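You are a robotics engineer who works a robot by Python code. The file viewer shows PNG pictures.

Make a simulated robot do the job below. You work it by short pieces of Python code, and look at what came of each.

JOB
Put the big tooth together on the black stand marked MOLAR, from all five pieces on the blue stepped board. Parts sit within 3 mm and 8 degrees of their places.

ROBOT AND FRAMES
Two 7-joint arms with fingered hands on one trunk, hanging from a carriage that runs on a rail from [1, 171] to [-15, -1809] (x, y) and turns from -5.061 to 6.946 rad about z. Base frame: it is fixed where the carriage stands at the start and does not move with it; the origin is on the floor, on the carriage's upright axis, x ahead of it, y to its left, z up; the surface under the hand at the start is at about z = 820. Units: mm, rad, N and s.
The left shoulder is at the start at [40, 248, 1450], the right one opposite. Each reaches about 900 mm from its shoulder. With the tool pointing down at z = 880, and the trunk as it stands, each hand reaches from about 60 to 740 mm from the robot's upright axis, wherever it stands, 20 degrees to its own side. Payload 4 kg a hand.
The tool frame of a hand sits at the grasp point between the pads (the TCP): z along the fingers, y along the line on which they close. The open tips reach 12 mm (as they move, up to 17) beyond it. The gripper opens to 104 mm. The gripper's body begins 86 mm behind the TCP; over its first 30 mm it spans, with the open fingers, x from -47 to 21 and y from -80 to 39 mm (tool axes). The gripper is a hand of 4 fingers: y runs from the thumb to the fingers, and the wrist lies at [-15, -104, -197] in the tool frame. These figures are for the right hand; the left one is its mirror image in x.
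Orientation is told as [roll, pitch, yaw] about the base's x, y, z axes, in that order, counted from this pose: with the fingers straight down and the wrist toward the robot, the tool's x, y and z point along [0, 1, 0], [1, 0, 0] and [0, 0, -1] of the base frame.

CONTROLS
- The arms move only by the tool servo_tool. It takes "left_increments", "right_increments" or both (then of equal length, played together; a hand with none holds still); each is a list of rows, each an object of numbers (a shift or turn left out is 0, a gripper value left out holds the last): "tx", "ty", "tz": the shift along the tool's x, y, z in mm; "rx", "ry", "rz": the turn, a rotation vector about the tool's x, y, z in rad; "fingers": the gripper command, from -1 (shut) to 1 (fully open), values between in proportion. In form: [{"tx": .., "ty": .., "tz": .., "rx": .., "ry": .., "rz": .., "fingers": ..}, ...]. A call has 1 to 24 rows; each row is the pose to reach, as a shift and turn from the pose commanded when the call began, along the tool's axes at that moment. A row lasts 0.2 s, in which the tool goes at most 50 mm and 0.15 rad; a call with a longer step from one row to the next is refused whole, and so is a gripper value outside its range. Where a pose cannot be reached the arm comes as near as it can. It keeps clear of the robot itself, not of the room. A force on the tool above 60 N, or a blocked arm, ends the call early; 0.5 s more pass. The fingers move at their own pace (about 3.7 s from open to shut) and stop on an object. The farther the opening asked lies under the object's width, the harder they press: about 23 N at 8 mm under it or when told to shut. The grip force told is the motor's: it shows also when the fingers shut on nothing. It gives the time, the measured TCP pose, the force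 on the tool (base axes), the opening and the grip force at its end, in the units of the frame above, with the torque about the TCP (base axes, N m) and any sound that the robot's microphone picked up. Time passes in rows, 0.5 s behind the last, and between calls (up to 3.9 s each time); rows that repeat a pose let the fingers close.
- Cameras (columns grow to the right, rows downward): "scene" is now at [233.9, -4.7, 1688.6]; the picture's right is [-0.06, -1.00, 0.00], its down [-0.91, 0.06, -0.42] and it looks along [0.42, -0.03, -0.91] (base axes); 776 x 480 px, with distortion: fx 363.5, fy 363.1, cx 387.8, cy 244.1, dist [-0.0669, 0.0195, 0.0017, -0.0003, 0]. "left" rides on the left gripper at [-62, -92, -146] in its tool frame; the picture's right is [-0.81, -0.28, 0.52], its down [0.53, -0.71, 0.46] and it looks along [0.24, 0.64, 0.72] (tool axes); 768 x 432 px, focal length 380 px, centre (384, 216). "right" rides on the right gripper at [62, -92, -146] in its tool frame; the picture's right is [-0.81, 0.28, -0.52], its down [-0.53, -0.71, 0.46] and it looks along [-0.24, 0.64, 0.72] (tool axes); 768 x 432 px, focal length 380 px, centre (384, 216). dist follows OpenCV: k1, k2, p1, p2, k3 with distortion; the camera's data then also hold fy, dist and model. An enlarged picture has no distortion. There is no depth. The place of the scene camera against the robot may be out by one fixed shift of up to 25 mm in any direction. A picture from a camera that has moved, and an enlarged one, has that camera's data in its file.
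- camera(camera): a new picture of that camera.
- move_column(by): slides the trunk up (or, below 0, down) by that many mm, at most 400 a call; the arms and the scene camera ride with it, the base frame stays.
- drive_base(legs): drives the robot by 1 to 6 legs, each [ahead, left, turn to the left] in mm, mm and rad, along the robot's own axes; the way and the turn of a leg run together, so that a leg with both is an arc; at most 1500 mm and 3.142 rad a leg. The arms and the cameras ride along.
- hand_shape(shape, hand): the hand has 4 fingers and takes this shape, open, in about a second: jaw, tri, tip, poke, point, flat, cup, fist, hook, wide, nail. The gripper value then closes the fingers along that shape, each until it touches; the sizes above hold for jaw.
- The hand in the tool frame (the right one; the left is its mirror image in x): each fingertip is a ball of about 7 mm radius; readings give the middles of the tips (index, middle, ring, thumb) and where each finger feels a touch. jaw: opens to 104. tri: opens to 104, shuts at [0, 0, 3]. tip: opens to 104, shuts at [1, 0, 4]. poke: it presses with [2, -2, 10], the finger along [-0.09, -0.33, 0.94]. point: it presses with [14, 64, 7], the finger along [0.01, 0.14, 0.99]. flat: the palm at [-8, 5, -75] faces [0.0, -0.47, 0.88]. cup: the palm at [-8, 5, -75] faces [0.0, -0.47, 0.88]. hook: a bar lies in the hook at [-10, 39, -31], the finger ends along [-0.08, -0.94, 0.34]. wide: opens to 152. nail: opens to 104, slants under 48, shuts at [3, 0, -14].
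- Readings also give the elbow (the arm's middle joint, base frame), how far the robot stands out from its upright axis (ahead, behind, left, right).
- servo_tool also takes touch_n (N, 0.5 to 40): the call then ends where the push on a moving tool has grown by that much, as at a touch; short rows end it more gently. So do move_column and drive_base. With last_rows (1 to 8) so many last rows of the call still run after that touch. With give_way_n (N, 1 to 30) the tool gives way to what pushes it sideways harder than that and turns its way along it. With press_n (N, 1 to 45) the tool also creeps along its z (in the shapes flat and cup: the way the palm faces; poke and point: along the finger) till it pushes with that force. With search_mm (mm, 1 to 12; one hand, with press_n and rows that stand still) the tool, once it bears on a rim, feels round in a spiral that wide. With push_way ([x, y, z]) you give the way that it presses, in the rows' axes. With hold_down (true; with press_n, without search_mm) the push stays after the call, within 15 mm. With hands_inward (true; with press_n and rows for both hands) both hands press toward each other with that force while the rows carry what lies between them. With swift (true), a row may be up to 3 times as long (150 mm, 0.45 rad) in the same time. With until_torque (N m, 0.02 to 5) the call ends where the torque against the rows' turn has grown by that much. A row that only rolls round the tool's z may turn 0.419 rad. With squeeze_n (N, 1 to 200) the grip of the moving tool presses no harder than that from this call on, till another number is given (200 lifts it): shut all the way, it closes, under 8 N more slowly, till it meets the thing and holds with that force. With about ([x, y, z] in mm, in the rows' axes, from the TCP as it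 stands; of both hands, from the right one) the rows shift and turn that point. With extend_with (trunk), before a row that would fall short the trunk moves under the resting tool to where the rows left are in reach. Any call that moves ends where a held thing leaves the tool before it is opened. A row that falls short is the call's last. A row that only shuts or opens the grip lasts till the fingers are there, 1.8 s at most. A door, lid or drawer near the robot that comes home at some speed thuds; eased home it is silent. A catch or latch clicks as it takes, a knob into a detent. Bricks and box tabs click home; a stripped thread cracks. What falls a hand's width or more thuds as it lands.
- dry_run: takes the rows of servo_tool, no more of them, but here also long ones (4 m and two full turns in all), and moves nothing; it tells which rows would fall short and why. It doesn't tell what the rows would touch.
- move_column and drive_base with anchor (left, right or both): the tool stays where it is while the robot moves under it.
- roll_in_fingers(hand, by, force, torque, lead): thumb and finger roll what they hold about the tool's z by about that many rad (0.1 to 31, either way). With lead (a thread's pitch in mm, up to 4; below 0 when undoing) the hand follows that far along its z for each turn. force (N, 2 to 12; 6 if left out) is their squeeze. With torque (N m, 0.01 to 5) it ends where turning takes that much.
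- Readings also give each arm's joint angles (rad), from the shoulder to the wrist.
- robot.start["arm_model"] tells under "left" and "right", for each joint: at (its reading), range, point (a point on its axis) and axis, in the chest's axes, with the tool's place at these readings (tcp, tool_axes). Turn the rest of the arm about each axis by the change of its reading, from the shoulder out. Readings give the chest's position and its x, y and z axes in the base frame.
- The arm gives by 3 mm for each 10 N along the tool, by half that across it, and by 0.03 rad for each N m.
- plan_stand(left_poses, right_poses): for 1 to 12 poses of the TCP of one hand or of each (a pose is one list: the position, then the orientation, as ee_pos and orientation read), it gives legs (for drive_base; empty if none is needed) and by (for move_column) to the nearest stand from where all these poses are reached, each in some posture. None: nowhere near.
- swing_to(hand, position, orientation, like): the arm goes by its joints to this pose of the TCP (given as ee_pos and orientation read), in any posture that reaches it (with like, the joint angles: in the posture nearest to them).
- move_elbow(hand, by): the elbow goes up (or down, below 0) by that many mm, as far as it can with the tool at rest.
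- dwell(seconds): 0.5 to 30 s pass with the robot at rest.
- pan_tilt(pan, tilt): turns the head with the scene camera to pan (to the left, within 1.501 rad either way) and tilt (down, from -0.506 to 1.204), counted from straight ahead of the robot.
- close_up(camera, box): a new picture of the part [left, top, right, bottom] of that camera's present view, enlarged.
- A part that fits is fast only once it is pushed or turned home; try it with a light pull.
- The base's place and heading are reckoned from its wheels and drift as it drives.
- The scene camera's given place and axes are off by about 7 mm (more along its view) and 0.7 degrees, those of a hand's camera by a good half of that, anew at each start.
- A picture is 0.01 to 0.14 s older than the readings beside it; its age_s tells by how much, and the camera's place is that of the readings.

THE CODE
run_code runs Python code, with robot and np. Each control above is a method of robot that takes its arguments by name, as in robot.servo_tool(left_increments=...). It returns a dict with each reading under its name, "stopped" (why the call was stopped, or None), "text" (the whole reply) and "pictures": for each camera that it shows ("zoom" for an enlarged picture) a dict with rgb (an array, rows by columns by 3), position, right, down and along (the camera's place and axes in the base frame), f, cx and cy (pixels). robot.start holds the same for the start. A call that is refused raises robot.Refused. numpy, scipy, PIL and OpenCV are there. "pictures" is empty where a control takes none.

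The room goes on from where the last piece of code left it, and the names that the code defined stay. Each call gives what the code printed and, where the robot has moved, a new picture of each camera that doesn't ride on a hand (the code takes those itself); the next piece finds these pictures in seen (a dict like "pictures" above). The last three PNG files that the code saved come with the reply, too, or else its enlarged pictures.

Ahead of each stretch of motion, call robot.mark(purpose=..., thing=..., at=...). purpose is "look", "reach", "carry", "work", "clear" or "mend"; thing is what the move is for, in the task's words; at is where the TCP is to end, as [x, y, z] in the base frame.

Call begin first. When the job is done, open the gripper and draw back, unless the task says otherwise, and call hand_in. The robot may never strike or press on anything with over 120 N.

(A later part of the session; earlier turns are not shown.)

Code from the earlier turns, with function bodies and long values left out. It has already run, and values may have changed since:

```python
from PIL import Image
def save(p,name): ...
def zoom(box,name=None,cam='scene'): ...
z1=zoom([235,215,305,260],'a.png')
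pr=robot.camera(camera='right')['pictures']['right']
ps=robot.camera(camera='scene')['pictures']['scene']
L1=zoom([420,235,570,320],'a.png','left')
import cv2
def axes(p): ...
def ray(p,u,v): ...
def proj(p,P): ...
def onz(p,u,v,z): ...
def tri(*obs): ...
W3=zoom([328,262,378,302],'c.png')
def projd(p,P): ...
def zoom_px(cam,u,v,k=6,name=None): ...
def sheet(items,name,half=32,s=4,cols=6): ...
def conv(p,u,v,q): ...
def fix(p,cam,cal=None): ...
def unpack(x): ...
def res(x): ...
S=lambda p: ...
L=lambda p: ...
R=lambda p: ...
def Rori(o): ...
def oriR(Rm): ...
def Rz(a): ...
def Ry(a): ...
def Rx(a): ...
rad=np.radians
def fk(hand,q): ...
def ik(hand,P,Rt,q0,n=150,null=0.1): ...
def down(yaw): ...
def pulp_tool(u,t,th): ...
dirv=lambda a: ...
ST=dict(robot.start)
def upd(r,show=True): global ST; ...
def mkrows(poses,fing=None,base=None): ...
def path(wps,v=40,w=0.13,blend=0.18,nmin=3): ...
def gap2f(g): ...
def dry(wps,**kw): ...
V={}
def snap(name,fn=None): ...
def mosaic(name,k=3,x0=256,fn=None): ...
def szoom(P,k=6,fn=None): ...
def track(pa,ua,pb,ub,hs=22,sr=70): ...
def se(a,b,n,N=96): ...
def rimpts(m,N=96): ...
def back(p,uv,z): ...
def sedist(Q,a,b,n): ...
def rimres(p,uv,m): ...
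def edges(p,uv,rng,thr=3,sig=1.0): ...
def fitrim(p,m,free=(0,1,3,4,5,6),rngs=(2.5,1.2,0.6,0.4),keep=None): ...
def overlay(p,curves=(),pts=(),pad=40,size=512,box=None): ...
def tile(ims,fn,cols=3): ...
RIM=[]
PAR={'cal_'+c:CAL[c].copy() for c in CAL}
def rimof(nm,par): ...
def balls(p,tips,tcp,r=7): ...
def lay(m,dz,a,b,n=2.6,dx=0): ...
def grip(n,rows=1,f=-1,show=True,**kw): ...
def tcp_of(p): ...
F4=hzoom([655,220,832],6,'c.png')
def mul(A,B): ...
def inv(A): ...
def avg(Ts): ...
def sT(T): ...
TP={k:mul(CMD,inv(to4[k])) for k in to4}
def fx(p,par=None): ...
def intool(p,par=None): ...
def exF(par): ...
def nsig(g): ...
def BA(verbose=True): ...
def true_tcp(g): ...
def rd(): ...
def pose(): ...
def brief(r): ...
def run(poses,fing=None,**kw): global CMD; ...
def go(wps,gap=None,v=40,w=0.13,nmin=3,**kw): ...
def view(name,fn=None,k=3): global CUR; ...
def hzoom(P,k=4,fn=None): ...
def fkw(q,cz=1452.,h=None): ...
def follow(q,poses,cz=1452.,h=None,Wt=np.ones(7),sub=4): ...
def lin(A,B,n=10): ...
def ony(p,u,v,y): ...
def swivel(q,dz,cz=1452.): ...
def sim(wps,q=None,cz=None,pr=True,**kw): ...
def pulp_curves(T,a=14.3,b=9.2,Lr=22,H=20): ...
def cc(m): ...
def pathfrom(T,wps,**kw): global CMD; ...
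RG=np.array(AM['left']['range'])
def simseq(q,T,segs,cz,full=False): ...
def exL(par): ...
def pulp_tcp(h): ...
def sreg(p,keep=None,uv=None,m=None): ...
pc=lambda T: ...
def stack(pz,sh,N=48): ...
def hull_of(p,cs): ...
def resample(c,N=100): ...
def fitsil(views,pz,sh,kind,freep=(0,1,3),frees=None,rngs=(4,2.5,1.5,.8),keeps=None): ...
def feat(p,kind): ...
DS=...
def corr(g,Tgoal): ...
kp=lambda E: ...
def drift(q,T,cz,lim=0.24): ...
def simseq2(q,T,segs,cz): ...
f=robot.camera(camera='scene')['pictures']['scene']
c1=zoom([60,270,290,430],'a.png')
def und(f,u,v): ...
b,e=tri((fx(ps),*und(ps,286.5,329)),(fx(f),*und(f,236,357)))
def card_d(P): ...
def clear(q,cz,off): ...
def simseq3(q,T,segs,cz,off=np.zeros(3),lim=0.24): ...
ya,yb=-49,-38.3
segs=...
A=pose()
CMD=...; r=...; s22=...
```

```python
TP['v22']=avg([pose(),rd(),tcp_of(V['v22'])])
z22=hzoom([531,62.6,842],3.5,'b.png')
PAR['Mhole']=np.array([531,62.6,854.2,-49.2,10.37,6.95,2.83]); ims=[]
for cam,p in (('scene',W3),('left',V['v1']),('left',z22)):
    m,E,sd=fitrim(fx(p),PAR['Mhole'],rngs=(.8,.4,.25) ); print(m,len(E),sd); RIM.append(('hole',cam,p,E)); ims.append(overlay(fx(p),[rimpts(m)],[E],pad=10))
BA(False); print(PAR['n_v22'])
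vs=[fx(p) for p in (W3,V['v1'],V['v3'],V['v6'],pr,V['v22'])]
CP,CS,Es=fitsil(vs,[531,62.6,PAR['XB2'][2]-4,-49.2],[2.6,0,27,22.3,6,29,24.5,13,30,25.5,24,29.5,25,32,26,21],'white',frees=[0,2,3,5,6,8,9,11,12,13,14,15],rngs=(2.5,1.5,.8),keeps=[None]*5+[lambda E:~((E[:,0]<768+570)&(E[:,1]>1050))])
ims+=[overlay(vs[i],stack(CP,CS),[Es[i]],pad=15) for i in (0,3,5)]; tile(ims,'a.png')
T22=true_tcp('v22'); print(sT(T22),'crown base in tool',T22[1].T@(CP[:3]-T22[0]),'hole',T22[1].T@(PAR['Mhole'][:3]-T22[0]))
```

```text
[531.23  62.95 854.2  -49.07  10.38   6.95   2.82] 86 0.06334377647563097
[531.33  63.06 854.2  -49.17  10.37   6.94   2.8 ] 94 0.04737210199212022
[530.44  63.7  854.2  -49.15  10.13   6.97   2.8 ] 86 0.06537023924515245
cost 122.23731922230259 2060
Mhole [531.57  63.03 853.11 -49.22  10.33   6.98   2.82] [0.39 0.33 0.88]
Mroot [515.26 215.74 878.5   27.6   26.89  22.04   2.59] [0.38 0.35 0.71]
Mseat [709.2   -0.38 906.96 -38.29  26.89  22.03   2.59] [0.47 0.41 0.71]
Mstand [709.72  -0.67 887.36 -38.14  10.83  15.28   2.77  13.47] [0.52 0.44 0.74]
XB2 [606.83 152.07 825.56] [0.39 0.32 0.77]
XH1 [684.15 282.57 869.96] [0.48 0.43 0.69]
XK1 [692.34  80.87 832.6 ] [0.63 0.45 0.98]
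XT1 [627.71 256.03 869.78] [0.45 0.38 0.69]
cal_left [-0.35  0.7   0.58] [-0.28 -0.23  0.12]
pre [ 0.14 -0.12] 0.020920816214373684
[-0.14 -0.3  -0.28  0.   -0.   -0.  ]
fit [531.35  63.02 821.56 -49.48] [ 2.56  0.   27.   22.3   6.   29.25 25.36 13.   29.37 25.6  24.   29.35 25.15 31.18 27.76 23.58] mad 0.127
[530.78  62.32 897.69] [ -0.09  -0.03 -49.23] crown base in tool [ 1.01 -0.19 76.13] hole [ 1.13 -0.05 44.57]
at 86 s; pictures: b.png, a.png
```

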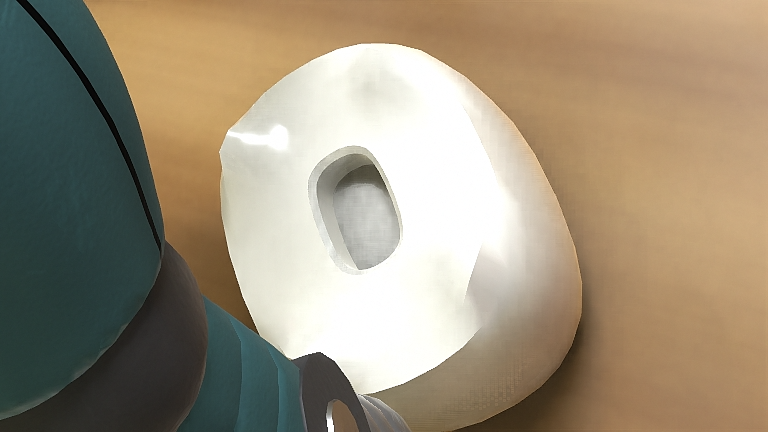

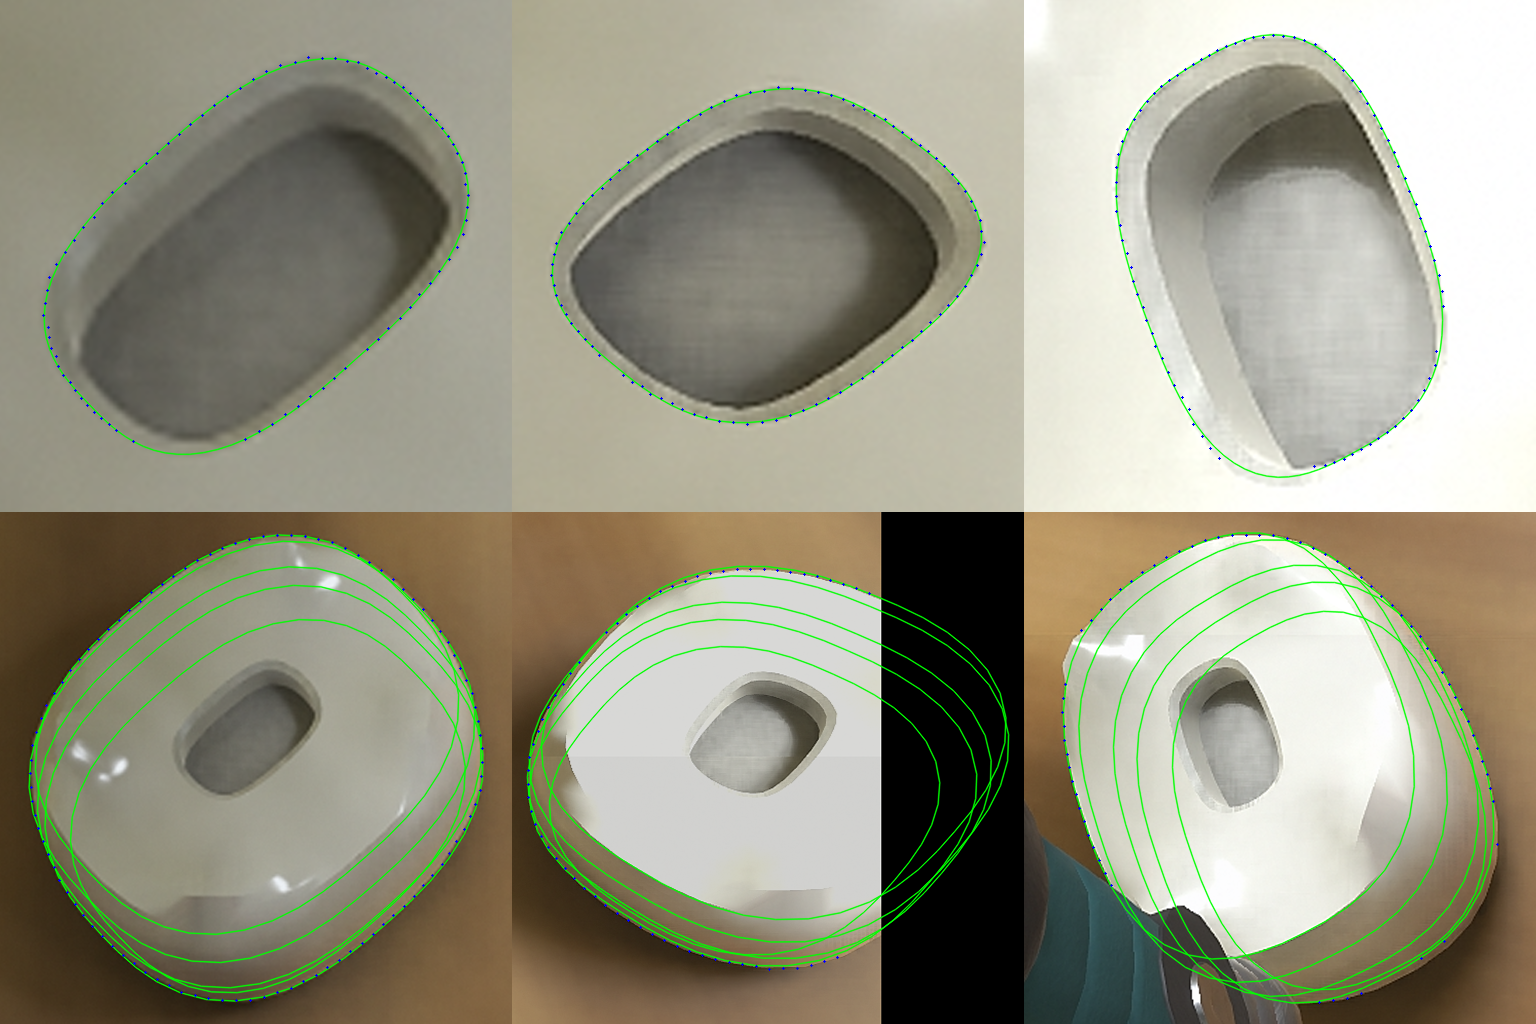

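```python
Tc=(np.array([531.45,63.0,CP[2]]),down(-49.25)); Tg=corr('v22',mul(Tc,(-np.array([0.1,-0.9,18]),np.eye(3)))); print(sT(Tg))
r=go([Tg],v=14)
if not r['stopped'] and np.linalg.norm(r['left_ft_force'])<4: r=run([pose()]*2,-1,squeeze_n=11)
view('v23'); z23=hzoom([531,63,838],2.5,'a.png')
A=pose(); wps=[(A[0]+[3,0,45],None),([620,52,958],down(-43)),([690,42,968],down(-38.3))]
simseq3(ST['left_joint angles'],pose(),[('st',wps)],ST['chest position'][2])
```

```text
[532.23  62.81 839.87] [  0.09   0.03 -49.22]
t 88.0 rd [531.8  62.9 839.2] [ -0.17   0.11 -49.22] | cmd [532.23  62.81 839.87] [  0.09   0.03 -49.22] 
 F [-0.2, 0.7, -0.4] M [0.01, 0.05, 0.04] gap 78.3 grip 0.0 q [-0.52, 0.265, 0.319, 1.489, 0.867, -0.511, -0.665] elb [207.3, 287.7, 1228.9] chest 1509.8
   left_fingertips: [[-9.4, 45.9, 4.5], [9.1, 45.7, 4.1], [24.9, -7.1, -56.0], [0.0, -46.9, 3.7]]
   stops so far: 1
t 90.2 rd [531.9  62.8 839.3] [ -0.17   0.06 -49.22] | cmd [532.23  62.81 839.87] [  0.09   0.03 -49.22] 
 F [0.4, 0.5, 0.0] M [-0.05, -0.01, -0.04] gap 53.1 grip 10.6 q [-0.52, 0.265, 0.319, 1.489, 0.867, -0.511, -0.663] elb [207.3, 287.7, 1228.9] chest 1509.8
   left_mean force: [-0.05, -0.04, -0.11]
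   left_fingertips: [[-8.7, 32.9, 3.3], [8.1, 32.1, 4.5], [24.6, -7.9, -62.4], [-0.2, -35.7, 4.0]]
   left_touch: [[-8.2, 27.9, 3.9], [7.9, 28.5, 3.7], -, [0.0, -30.8, 3.2]]
   stops so far: 1
 cam-tcp [530.81  61.81 840.31] [ -0.05   0.21 -49.18]
st     card=126 maxy=296 mg=0.59 [-0.25  0.4   0.48  1.54  0.65 -0.87 -0.31] [ 295.  252. 1219.] e=0.0
at 90 s; pictures: scene, a.png
```

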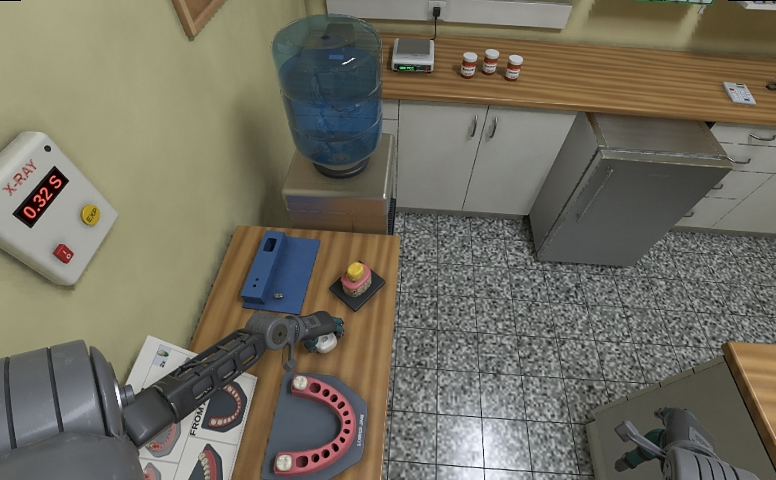

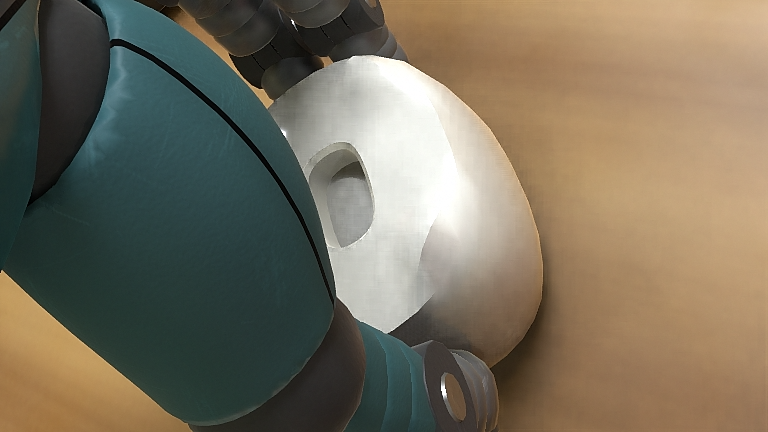

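```python
robot.mark(purpose='carry',thing='white enamel crown, over the yellow cap',at=[709.8,-1,925])
wps=[(A[0]+[3,0,45],None),([625,55,958],down(-43)),([698,48,966],down(-38.3))]
d=robot.dry_run(left_increments=mkrows(path(wps,v=32))); print(d['text'][:40])
if 'every row' in d['text']: r=go(wps,v=32)
view('v24'); s24=szoom([709,15,925],6); s24['g']='s24'; z24=hzoom([705,15,925],2)
TP['v24']=avg([pose(),rd(),tcp_of(V['v24'])])
T24=true_tcp('v24'); q=fx(V['v24']); ms=PAR['Mseat']
m,E,sd=fitrim(q,ms,free=(0,1),rngs=(1.5,.8,.5)); print('root rim',m[:4]-ms[:4],len(E),sd)
DPs,_,Es=fitsil([q],ms[:4],DS,'rgb',rngs=(1.5,1,.6)); print('cap',DPs-ms[:4])
c=T24[0]+T24[1]@[0.1,-1,18]; HP,_,Es2=fitsil([q],[*c,-38.3],CS,'rgb',rngs=(1.2,.8,.5),keeps=[lambda E:((E[:,1]<720)|(E[:,0]>768+470))&((E[:,1]<990)|(E[:,0]>768+540))])
mh=PAR['Mhole'].copy(); mh[:3]=T24[0]+T24[1]@[0.1,-1,18-31.55]; mh[3]=-38.3; mh,Eh,sd=fitrim(q,mh,free=(0,1,3),rngs=(.8,.4,.3)); print('hole',mh,len(Eh))
print(sT(T24),'crown in tool',T24[1].T@(HP[:3]-T24[0]),T24[1].T@(mh[:3]-T24[0]))
tile([overlay(q,stack(HP,CS)+stack(DPs,DS)+[rimpts(m),rimpts(mh)],[E,Es[0],Es2[0],Eh],size=1000,pad=15)],'a.png'); save(s24,'b.png')
```

```text
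every row is in reach
left fingertips at
t 92.7 rd [698.6  48.  967.1] [ -0.23   0.11 -38.1 ] | cmd [698.  48. 966.] [  0.    0.  -38.3] 
 F [-0.5, -0.4, -1.2] M [0.01, -0.03, -0.01] gap 53.1 grip 10.4 q [-0.248, 0.424, 0.48, 1.506, 0.684, -0.86, -0.325] elb [306.2, 250.8, 1223.8] chest 1509.6
   left_fingertips: [[-8.7, 32.9, 3.3], [8.1, 32.1, 4.5], [25.0, -4.0, -65.8], [-0.2, -35.7, 4.0]]
   left_touch: [[-7.4, 27.3, 4.2], [7.8, 28.2, 4.5], -, [-0.2, -30.4, 3.0]]
   stops so far: 1
 cam-tcp [698.72  47.98 966.63] [ -0.17   0.18 -38.14]
root rim [0.37 0.48 0.   0.  ] 56 0.12634669780153784
fit [708.2    0.48 906.96 -38.66] [ 2.65  0.   22.6  18.2  10.   23.1  18.47 16.   22.87 18.39 18.83 21.36 16.91] mad 0.153
cap [-1.    0.86  0.   -0.37]
fit [697.34  49.53 948.58 -37.57] [ 2.56  0.   27.   22.3   6.   29.25 25.36 13.   29.37 25.6  24.   29.35 25.15 31.18 27.76 23.58] mad 0.097
hole [697.71  49.32 980.13 -30.18  10.33   6.98   2.82] 50
[698.44  47.99 966.58] [ -0.13   0.1  -38.18] crown in tool [ 0.57 -1.78 18.  ] [  0.56  -1.41 -13.55]
at 93 s; pictures: scene, a.png, b.png
```

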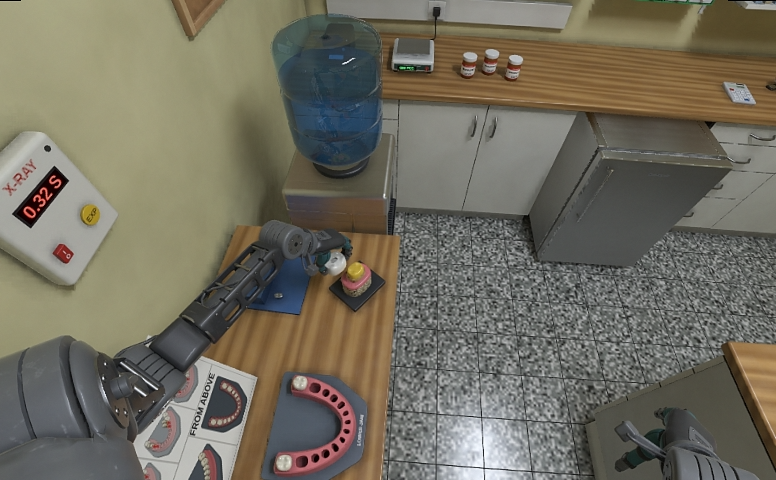

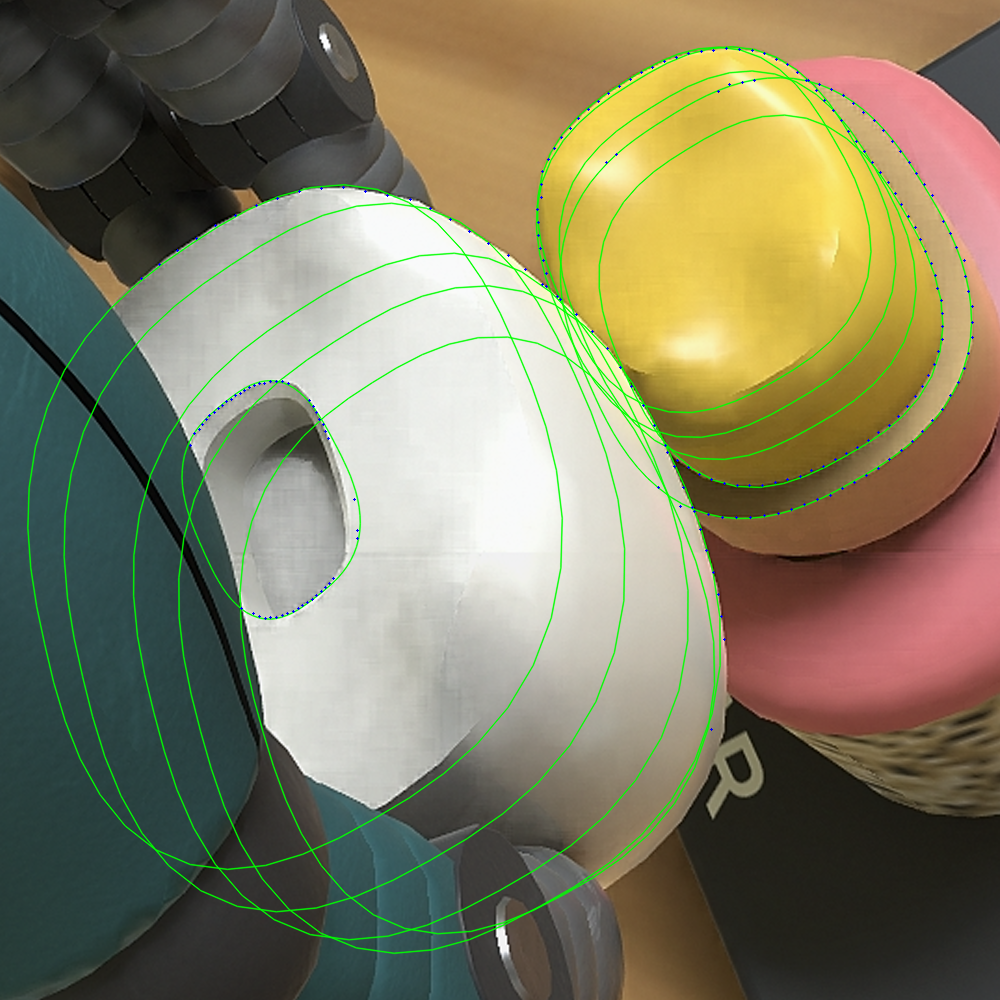

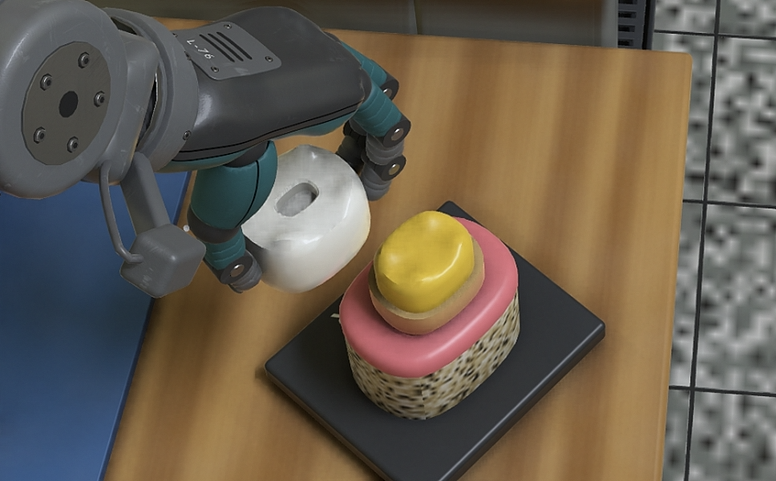

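```python
qs=sreg(s22,uv=(380,279),keep=lambda E:(E[:,1]>275)|(E[:,0]>478)); a,_,_=fitsil([qs],ms[:4],DS,'rgb',rngs=(1.5,1,.6)); print('cap vs root (scene)',a-ms[:4])
CMD=T24
P=T24[0]+[708.8-697.6,0.3-49.2,0]; Rn=down(-38.5); print(P)
r=go([([P[0],P[1],958],Rn),([P[0],P[1],952],None)],v=18)
if not r['stopped'] and np.linalg.norm(r['left_ft_force'])<3:
    r=go([([P[0],P[1],919],None)],v=3,touch_n=5)
view('v25'); z25=hzoom([709,0,915],2.5,'a.png'); s25=szoom([709,0,920],10,'b.png'); s25['g']='s25'
```

```text
sreg [ 4.5   1.95  0.   -0.47] 54 0.11
fit [708.03  -0.38 906.96 -38.95] [ 2.65  0.   22.6  18.2  10.   23.1  18.47 16.   22.87 18.39 18.83 21.36 16.91] mad 0.056
cap vs root (scene) [-1.17 -0.    0.   -0.66]
[709.64  -0.91 966.58]
t 94.4 rd [707.   -0.1 951.8] [  0.17  -0.23 -38.73] | cmd [709.64  -0.91 952.  ] [  0.   -0.  -38.5] 
 F [-0.3, 0.0, -0.5] M [0.02, -0.01, 0.0] gap 53.3 grip 11.7 q [-0.124, 0.403, 0.391, 1.412, 0.593, -0.827, -0.288] elb [319.0, 218.9, 1215.3] chest 1509.5
   left_fingertips: [[-8.3, 32.8, 4.3], [9.1, 33.3, 3.6], [25.0, -4.0, -65.8], [-0.2, -35.7, 4.0]]
   left_touch: [[-8.1, 28.2, 3.6], [8.6, 28.5, 4.3], -, [-0.4, -31.4, 3.1]]
   stops so far: 1
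RESYNC stopped in row 12 (left hand): the force on the tool changed by as much as was asked; the commanded pose now lies on the row's line, as far along as the tool got
t 97.3 rd [709.9   0.7 927.9] [  0.17  -0.17 -38.56] | cmd [709.9   0.7 927.9] [  0.17  -0.17 -38.56] 
 F [0.5, -0.7, 0.8] M [0.02, 0.03, -0.01] gap 53.4 grip 11.3 q [-0.091, 0.386, 0.384, 1.321, 0.6, -0.771, -0.34] elb [320.5, 206.9, 1212.9] chest 1509.6
   left_fingertips: [[-8.7, 32.4, 3.3], [8.4, 33.3, 2.8], [25.0, -4.0, -65.8], [-0.2, -35.7, 4.0]]
   left_touch: [[-7.6, 28.1, 4.2], [8.5, 27.6, 3.0], -, [-0.8, -30.8, 2.3]]
   stops so far: 1
   stopped in row 12 (left hand): the force on the tool changed by as much as was asked; the commanded pose now lies on the row's line, as far along as the tool got
 cam-tcp [709.24  -1.22 927.55] [  0.17  -0.1  -38.68]
at 97 s; pictures: scene, a.png, b.png
```

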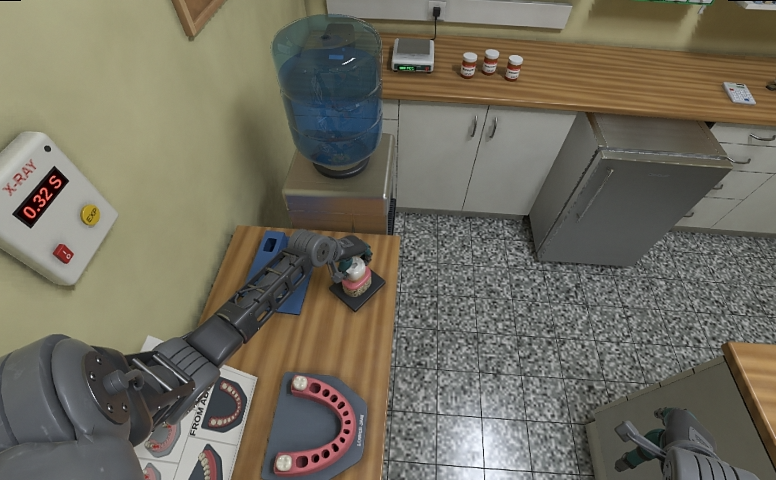

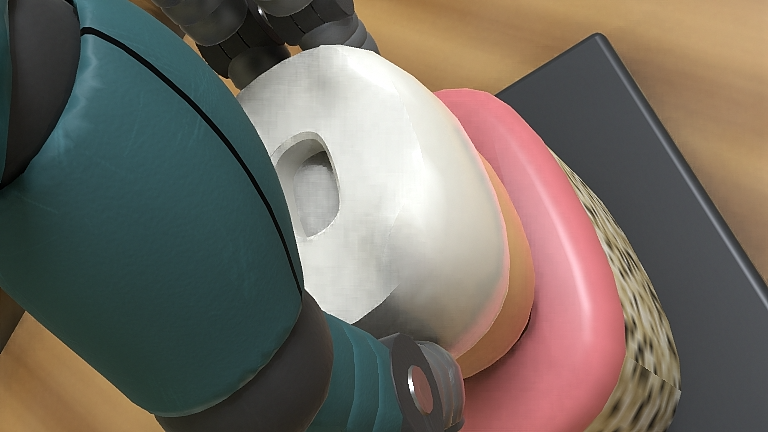

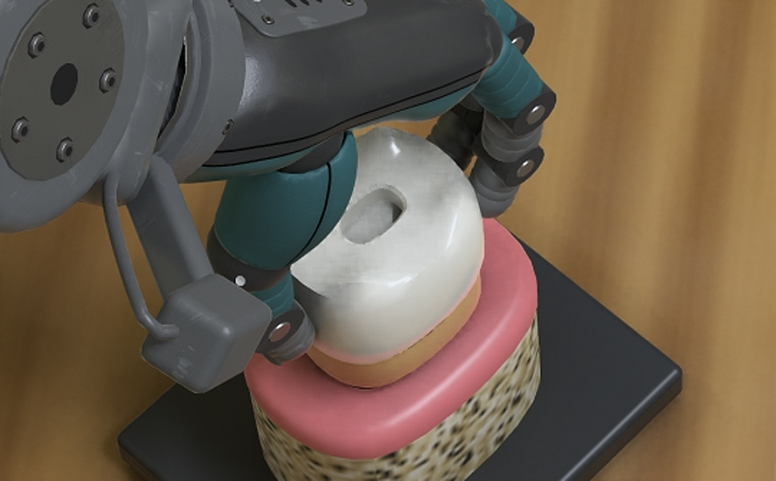

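```python
CMD=avg([rd(),tcp_of(V['v25'])]); TP['v25']=pose(); q8=ST['left_joint angles']
robot.mark(purpose='work',thing='white enamel crown, pressed home',at=[709.6,-0.9,925])
r=run([pose()]*5,press_n=10)
print(fkw(q8,1509.6)[0],fkw(r['left_joint angles'],1509.6)[0])
view('v26'); z26=hzoom([709,0,915],2.5,'a.png'); s26=szoom([709,0,920],10,'b.png'); s26['g']='s26'
```

```text
RESYNC None
t 98.5 rd [710.4  -1.5 927.1] [  0.11  -0.34 -38.67] | cmd [710.4  -1.5 927.1] [  0.11  -0.34 -38.67] 
 F [-1.9, 0.0, 8.9] M [0.04, 0.02, -0.03] gap 53.4 grip 11.6 q [-0.091, 0.386, 0.384, 1.316, 0.606, -0.764, -0.346] elb [320.5, 206.9, 1212.9] chest 1509.7
   left_mean force: [-0.82, -0.38, 7.38]
   left_fingertips: [[-8.7, 32.4, 3.3], [8.7, 32.5, 3.6], [25.0, -4.0, -65.8], [-0.6, -36.7, 3.3]]
   left_touch: [[-6.9, 26.9, 4.0], [8.8, 28.0, 2.3], -, [-0.2, -31.8, 3.0]]
   stops so far: 1
[709.11   1.54 925.98] [709.37   1.74 924.79]
 cam-tcp [708.99  -1.46 926.27] [  0.23  -0.39 -38.73]
at 98 s; pictures: scene, a.png, b.png
```

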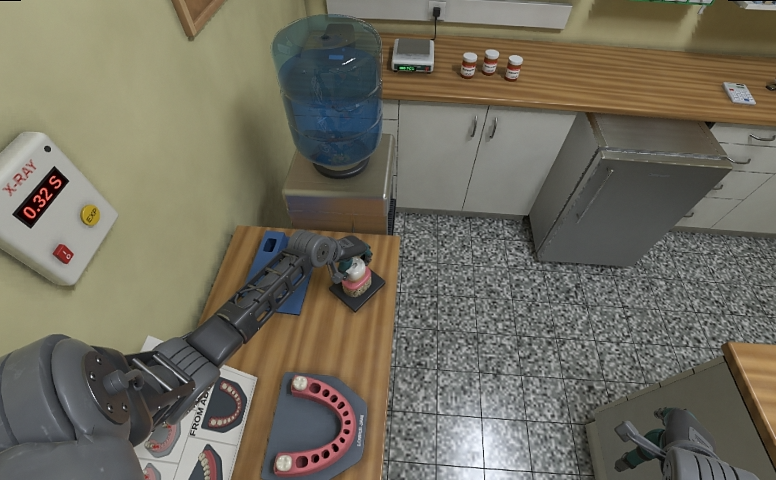

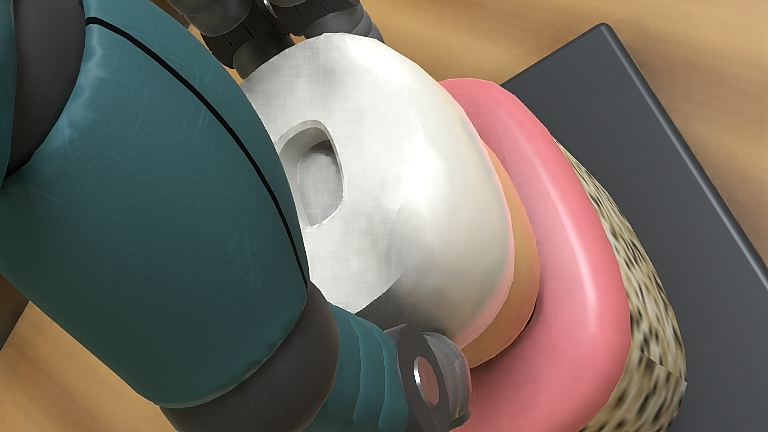

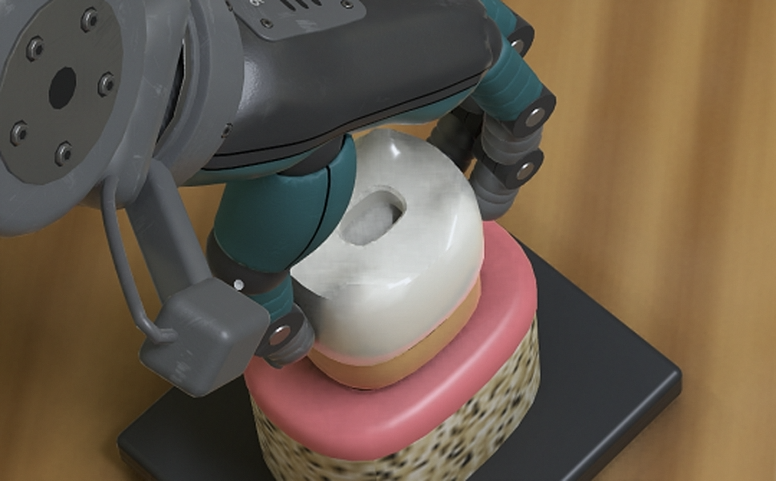

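```python
CMD=avg([rd(),tcp_of(V['v26'])]); TP['v26']=pose()
vs=[fx(p) for p in (F4,L1,z1,V['v1'],V['v3'],V['v6'])]
c,e=tri((vs[0],365,146),(vs[1],615,115),(vs[2],618,268),(vs[4],610+768,453)); print('top',c,e)
FP,FS,Es=fitsil(vs,[c[0],c[1],825.56,-80],[2.8,0,8.8,5.5,5,11,7.6,11,11,7.6,12,10,6.6],'rgb',frees=[2,3,4,5,6,7,8,9,10,11,12],rngs=(1.5,1,.6,.4))
tile([overlay(p,stack(FP,FS),[E],pad=8) for p,E in zip(vs,Es)],'a.png')
q=fx(z26); ms=PAR['Mseat']; mh=PAR['Mhole'].copy(); mh[:4]=ms[:4]+[0,0,31.55,0]
tile([overlay(q,stack(ms[:4],CS)[:2]+[lay(ms,-18,25.3,20.3),rimpts(mh)],size=900,pad=15)],'b.png')
```

```text
top [653.75 218.99 841.83] [0.26 0.62 0.24 0.46]
fit [653.1  219.26 825.56 -76.92] [ 2.8   0.    7.75  4.05  7.82 11.75  7.12 11.38 11.77  9.07 12.   10.    6.6 ] mad 0.121
at 98 s; pictures: a.png, b.png
```

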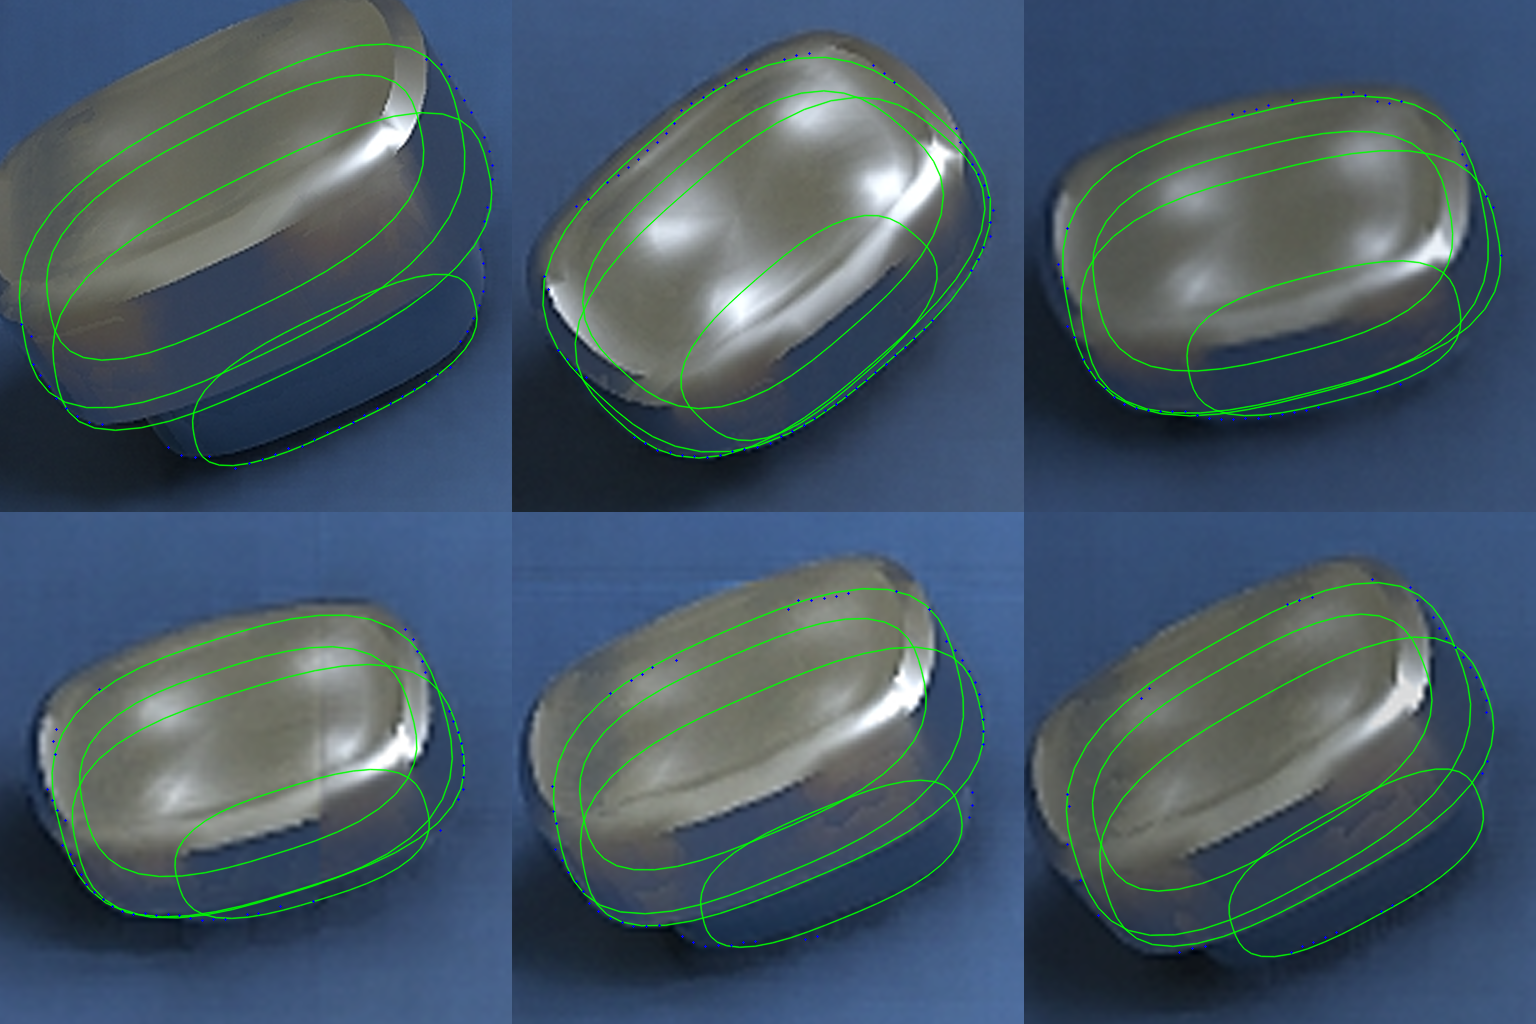

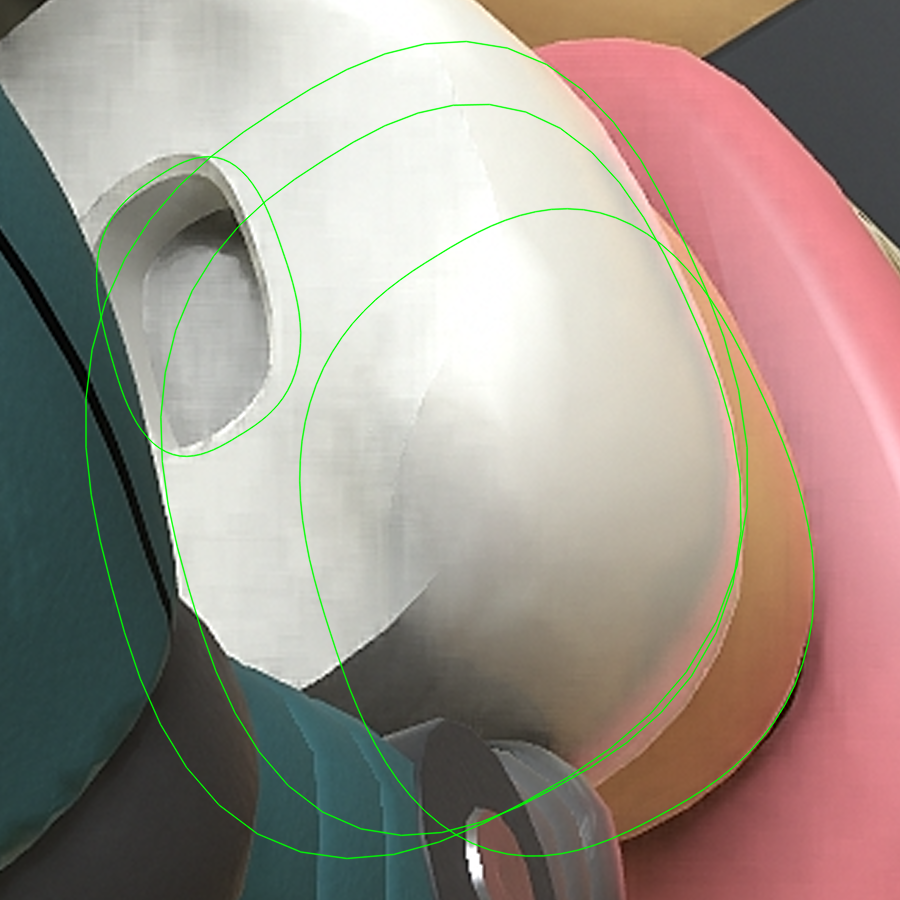

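```python
def feat2(p):
    q=dict(p); q['rgb']=p['rgb'].astype(np.float32)*4; return q
vs=[feat2(fx(p)) for p in (F4,L1,z1,V['v1'],V['v3'],V['v6'])]
FP,FS,Es=fitsil(vs,[653.7,219.2,825.56,-78],[2.8,0,8.3,5,6,11.5,8,14.5,11.5,8,16,10.3,6.8],'rgb',frees=[2,3,4,5,6,7,8,9,10,11,12],rngs=(1,.7,.5,.4))
vs=[fx(p) for p in (F4,L1,z1,V['v1'],V['v3'],V['v6'])]
tile([overlay(p,stack(FP,FS),[E],pad=8) for p,E in zip(vs,Es)],'a.png')
```

```text
fit [652.97 219.15 825.56 -78.2 ] [ 2.8   0.    7.79  3.92  8.47 11.79  7.66 15.23 11.7   8.16 18.53 10.32  5.33] mad 0.111
at 98 s; pictures: a.png
```

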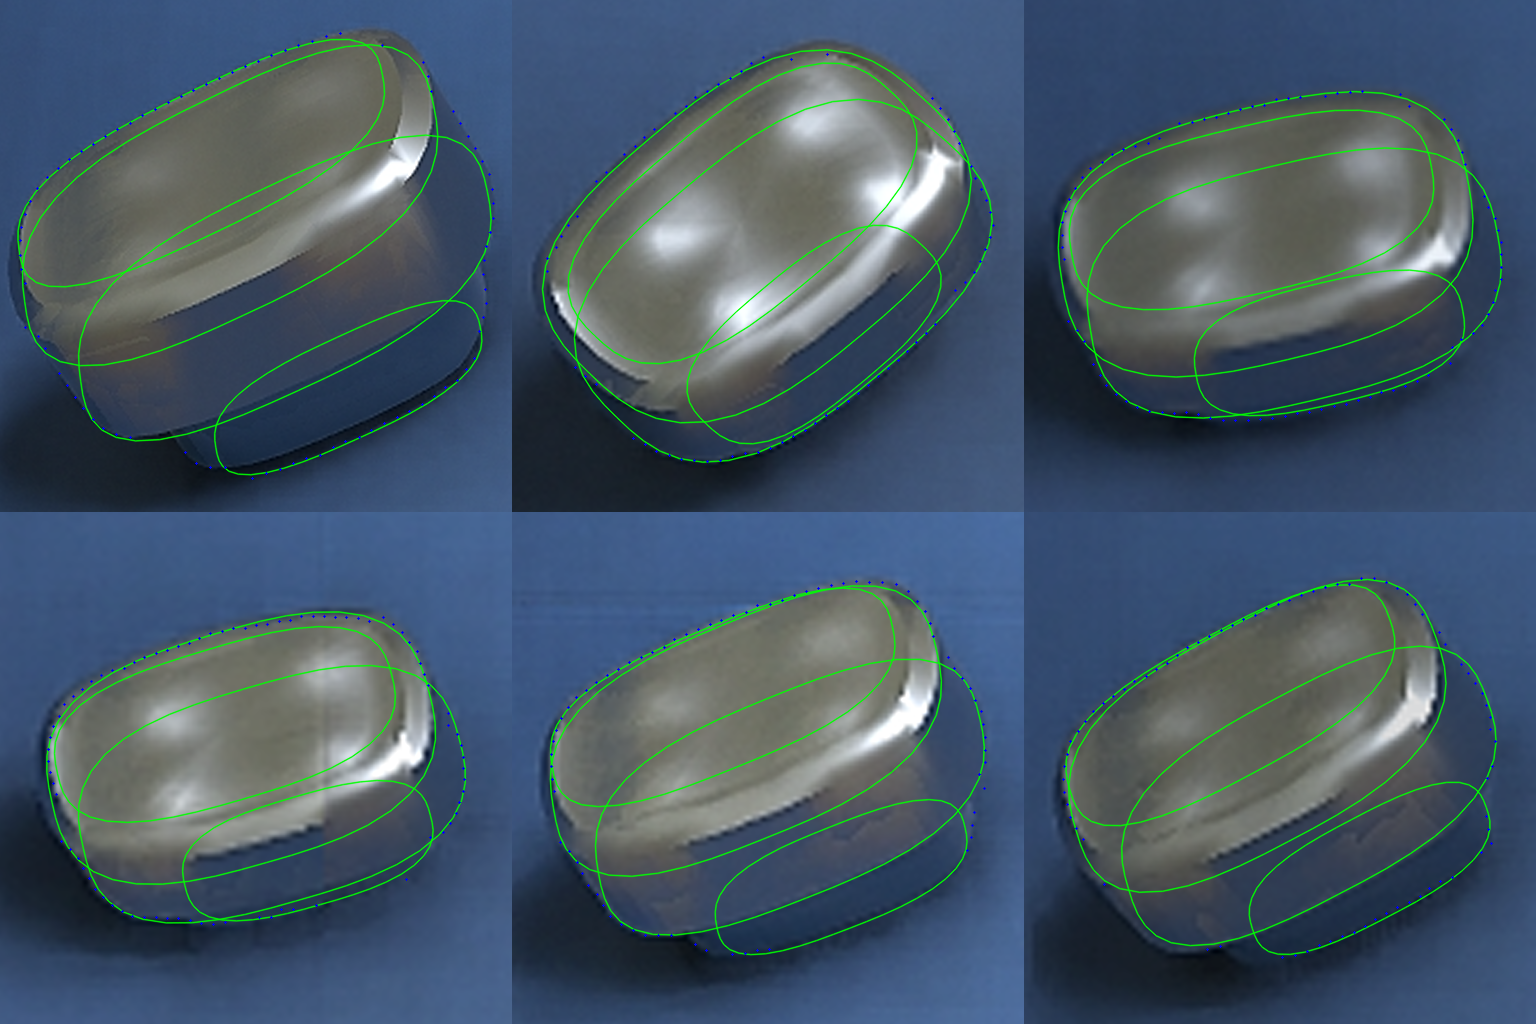

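```python
Rf=down(11.8)@Ry(rad(12)); Gf=np.array([653.0,219.3,825.56+13.5]); Pf=Gf-3.8*Rf[:,2]
Rfs=down(51.7)@Ry(rad(12))
wps=[([709.7,-1.5,972],None),([690,80,968],down(-20)@Ry(rad(4))),(Pf-47*Rf[:,2],Rf)]
simseq3(ST['left_joint angles'],pose(),[('pre',wps),('grasp',[(Pf,Rf)]),('carry',[(Pf+[0,-6,45],None),([695,40,980],Rfs),([709,0,968],None)])],1509.7)
robot.mark(purpose='clear',thing='white enamel crown',at=[709.7,-1.5,968])
A=pose(); r=run([(A[0]+[0,0,3.5],A[1])]*2,[None,gap2f(78)]); CMD=avg([A,rd()])
d=robot.dry_run(left_increments=mkrows(path(wps,v=34))); print(d['text'][:40])
if 'every row' in d['text'] and r['left_finger_gap']>70:
    robot.mark(purpose='reach',thing='metal filling',at=[float(x) for x in Pf])
    r=go(wps,v=34)
    if not r['stopped']: r=upd(robot.hand_shape(shape='tip',hand='left'),False); brief(r)
view('v27','a.png'); s27=szoom([709,0,920],12,'b.png'); s27['g']='s27'
```

```text
pre    card=147 maxy=247 mg=0.64 [-0.34  0.24  0.55  1.46 -0.21 -0.87  0.73] [ 239.  247. 1208.] e=0.0
grasp  card=142 maxy=245 mg=0.64 [-0.28  0.25  0.54  1.26 -0.27 -0.74  0.78] [ 251.  235. 1204.] e=0.0
carry  card=144 maxy=245 mg=0.38 [ 0.34  0.24  0.26  1.1  -0.54 -1.6   1.4 ] [ 365.   79. 1223.] e=0.0
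t 100.0 rd [707.6   0.1 926. ] [  0.23  -0.17 -38.62] | cmd [709.69  -1.48 930.19] [  0.17  -0.37 -38.7 ] 
 F [0.5, -1.0, 0.1] M [-0.01, 0.03, 0.0] gap 77.4 grip 0.0 q [-0.094, 0.384, 0.384, 1.319, 0.604, -0.766, -0.344] elb [318.6, 211.3, 1214.6] chest 1509.7
   left_fingertips: [[-9.1, 46.3, 4.3], [8.8, 45.9, 4.4], [24.5, -6.8, -56.3], [0.9, -47.0, 3.3]]
   stops so far: 1
every row is in reach
left fingertips at
t 102.7 rd [654.  211.  888.1] [12.38  0.29 11.63] | cmd [655.16 208.96 888.75] [12.   0.  11.8] 
 F [0.0, 0.1, -0.9] M [-0.02, 0.0, 0.05] gap 77.4 grip 0.0 q [-0.33, 0.213, 0.583, 1.456, -0.222, -0.867, 0.688] elb [233.0, 238.8, 1205.4] chest 1510.0
   left_fingertips: [[-9.1, 46.3, 4.3], [8.8, 45.9, 4.4], [24.5, -6.8, -56.3], [0.9, -47.0, 3.3]]
   stops so far: 1
t 103.6 rd [654.4 211.1 887.8] [12.38  0.29 11.63] | cmd [655.16 208.96 888.75] [12.   0.  11.8] 
 F [0.1, 0.2, -0.7] M [0.03, -0.03, 0.0] gap 97.2 grip 0.1 q [-0.328, 0.213, 0.583, 1.452, -0.222, -0.866, 0.686] elb [232.9, 242.0, 1204.9] chest 1509.9
   left_fingertips: [[0.1, 58.5, 1.8], [8.5, -4.1, -45.1], [24.5, -6.8, -56.3], [-0.6, -59.8, 2.0]]
   stops so far: 1
 cam-tcp [654.66 210.11 888.01] [12.28  0.2  11.7 ]
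at 109 s; pictures: scene, a.png, b.png
```

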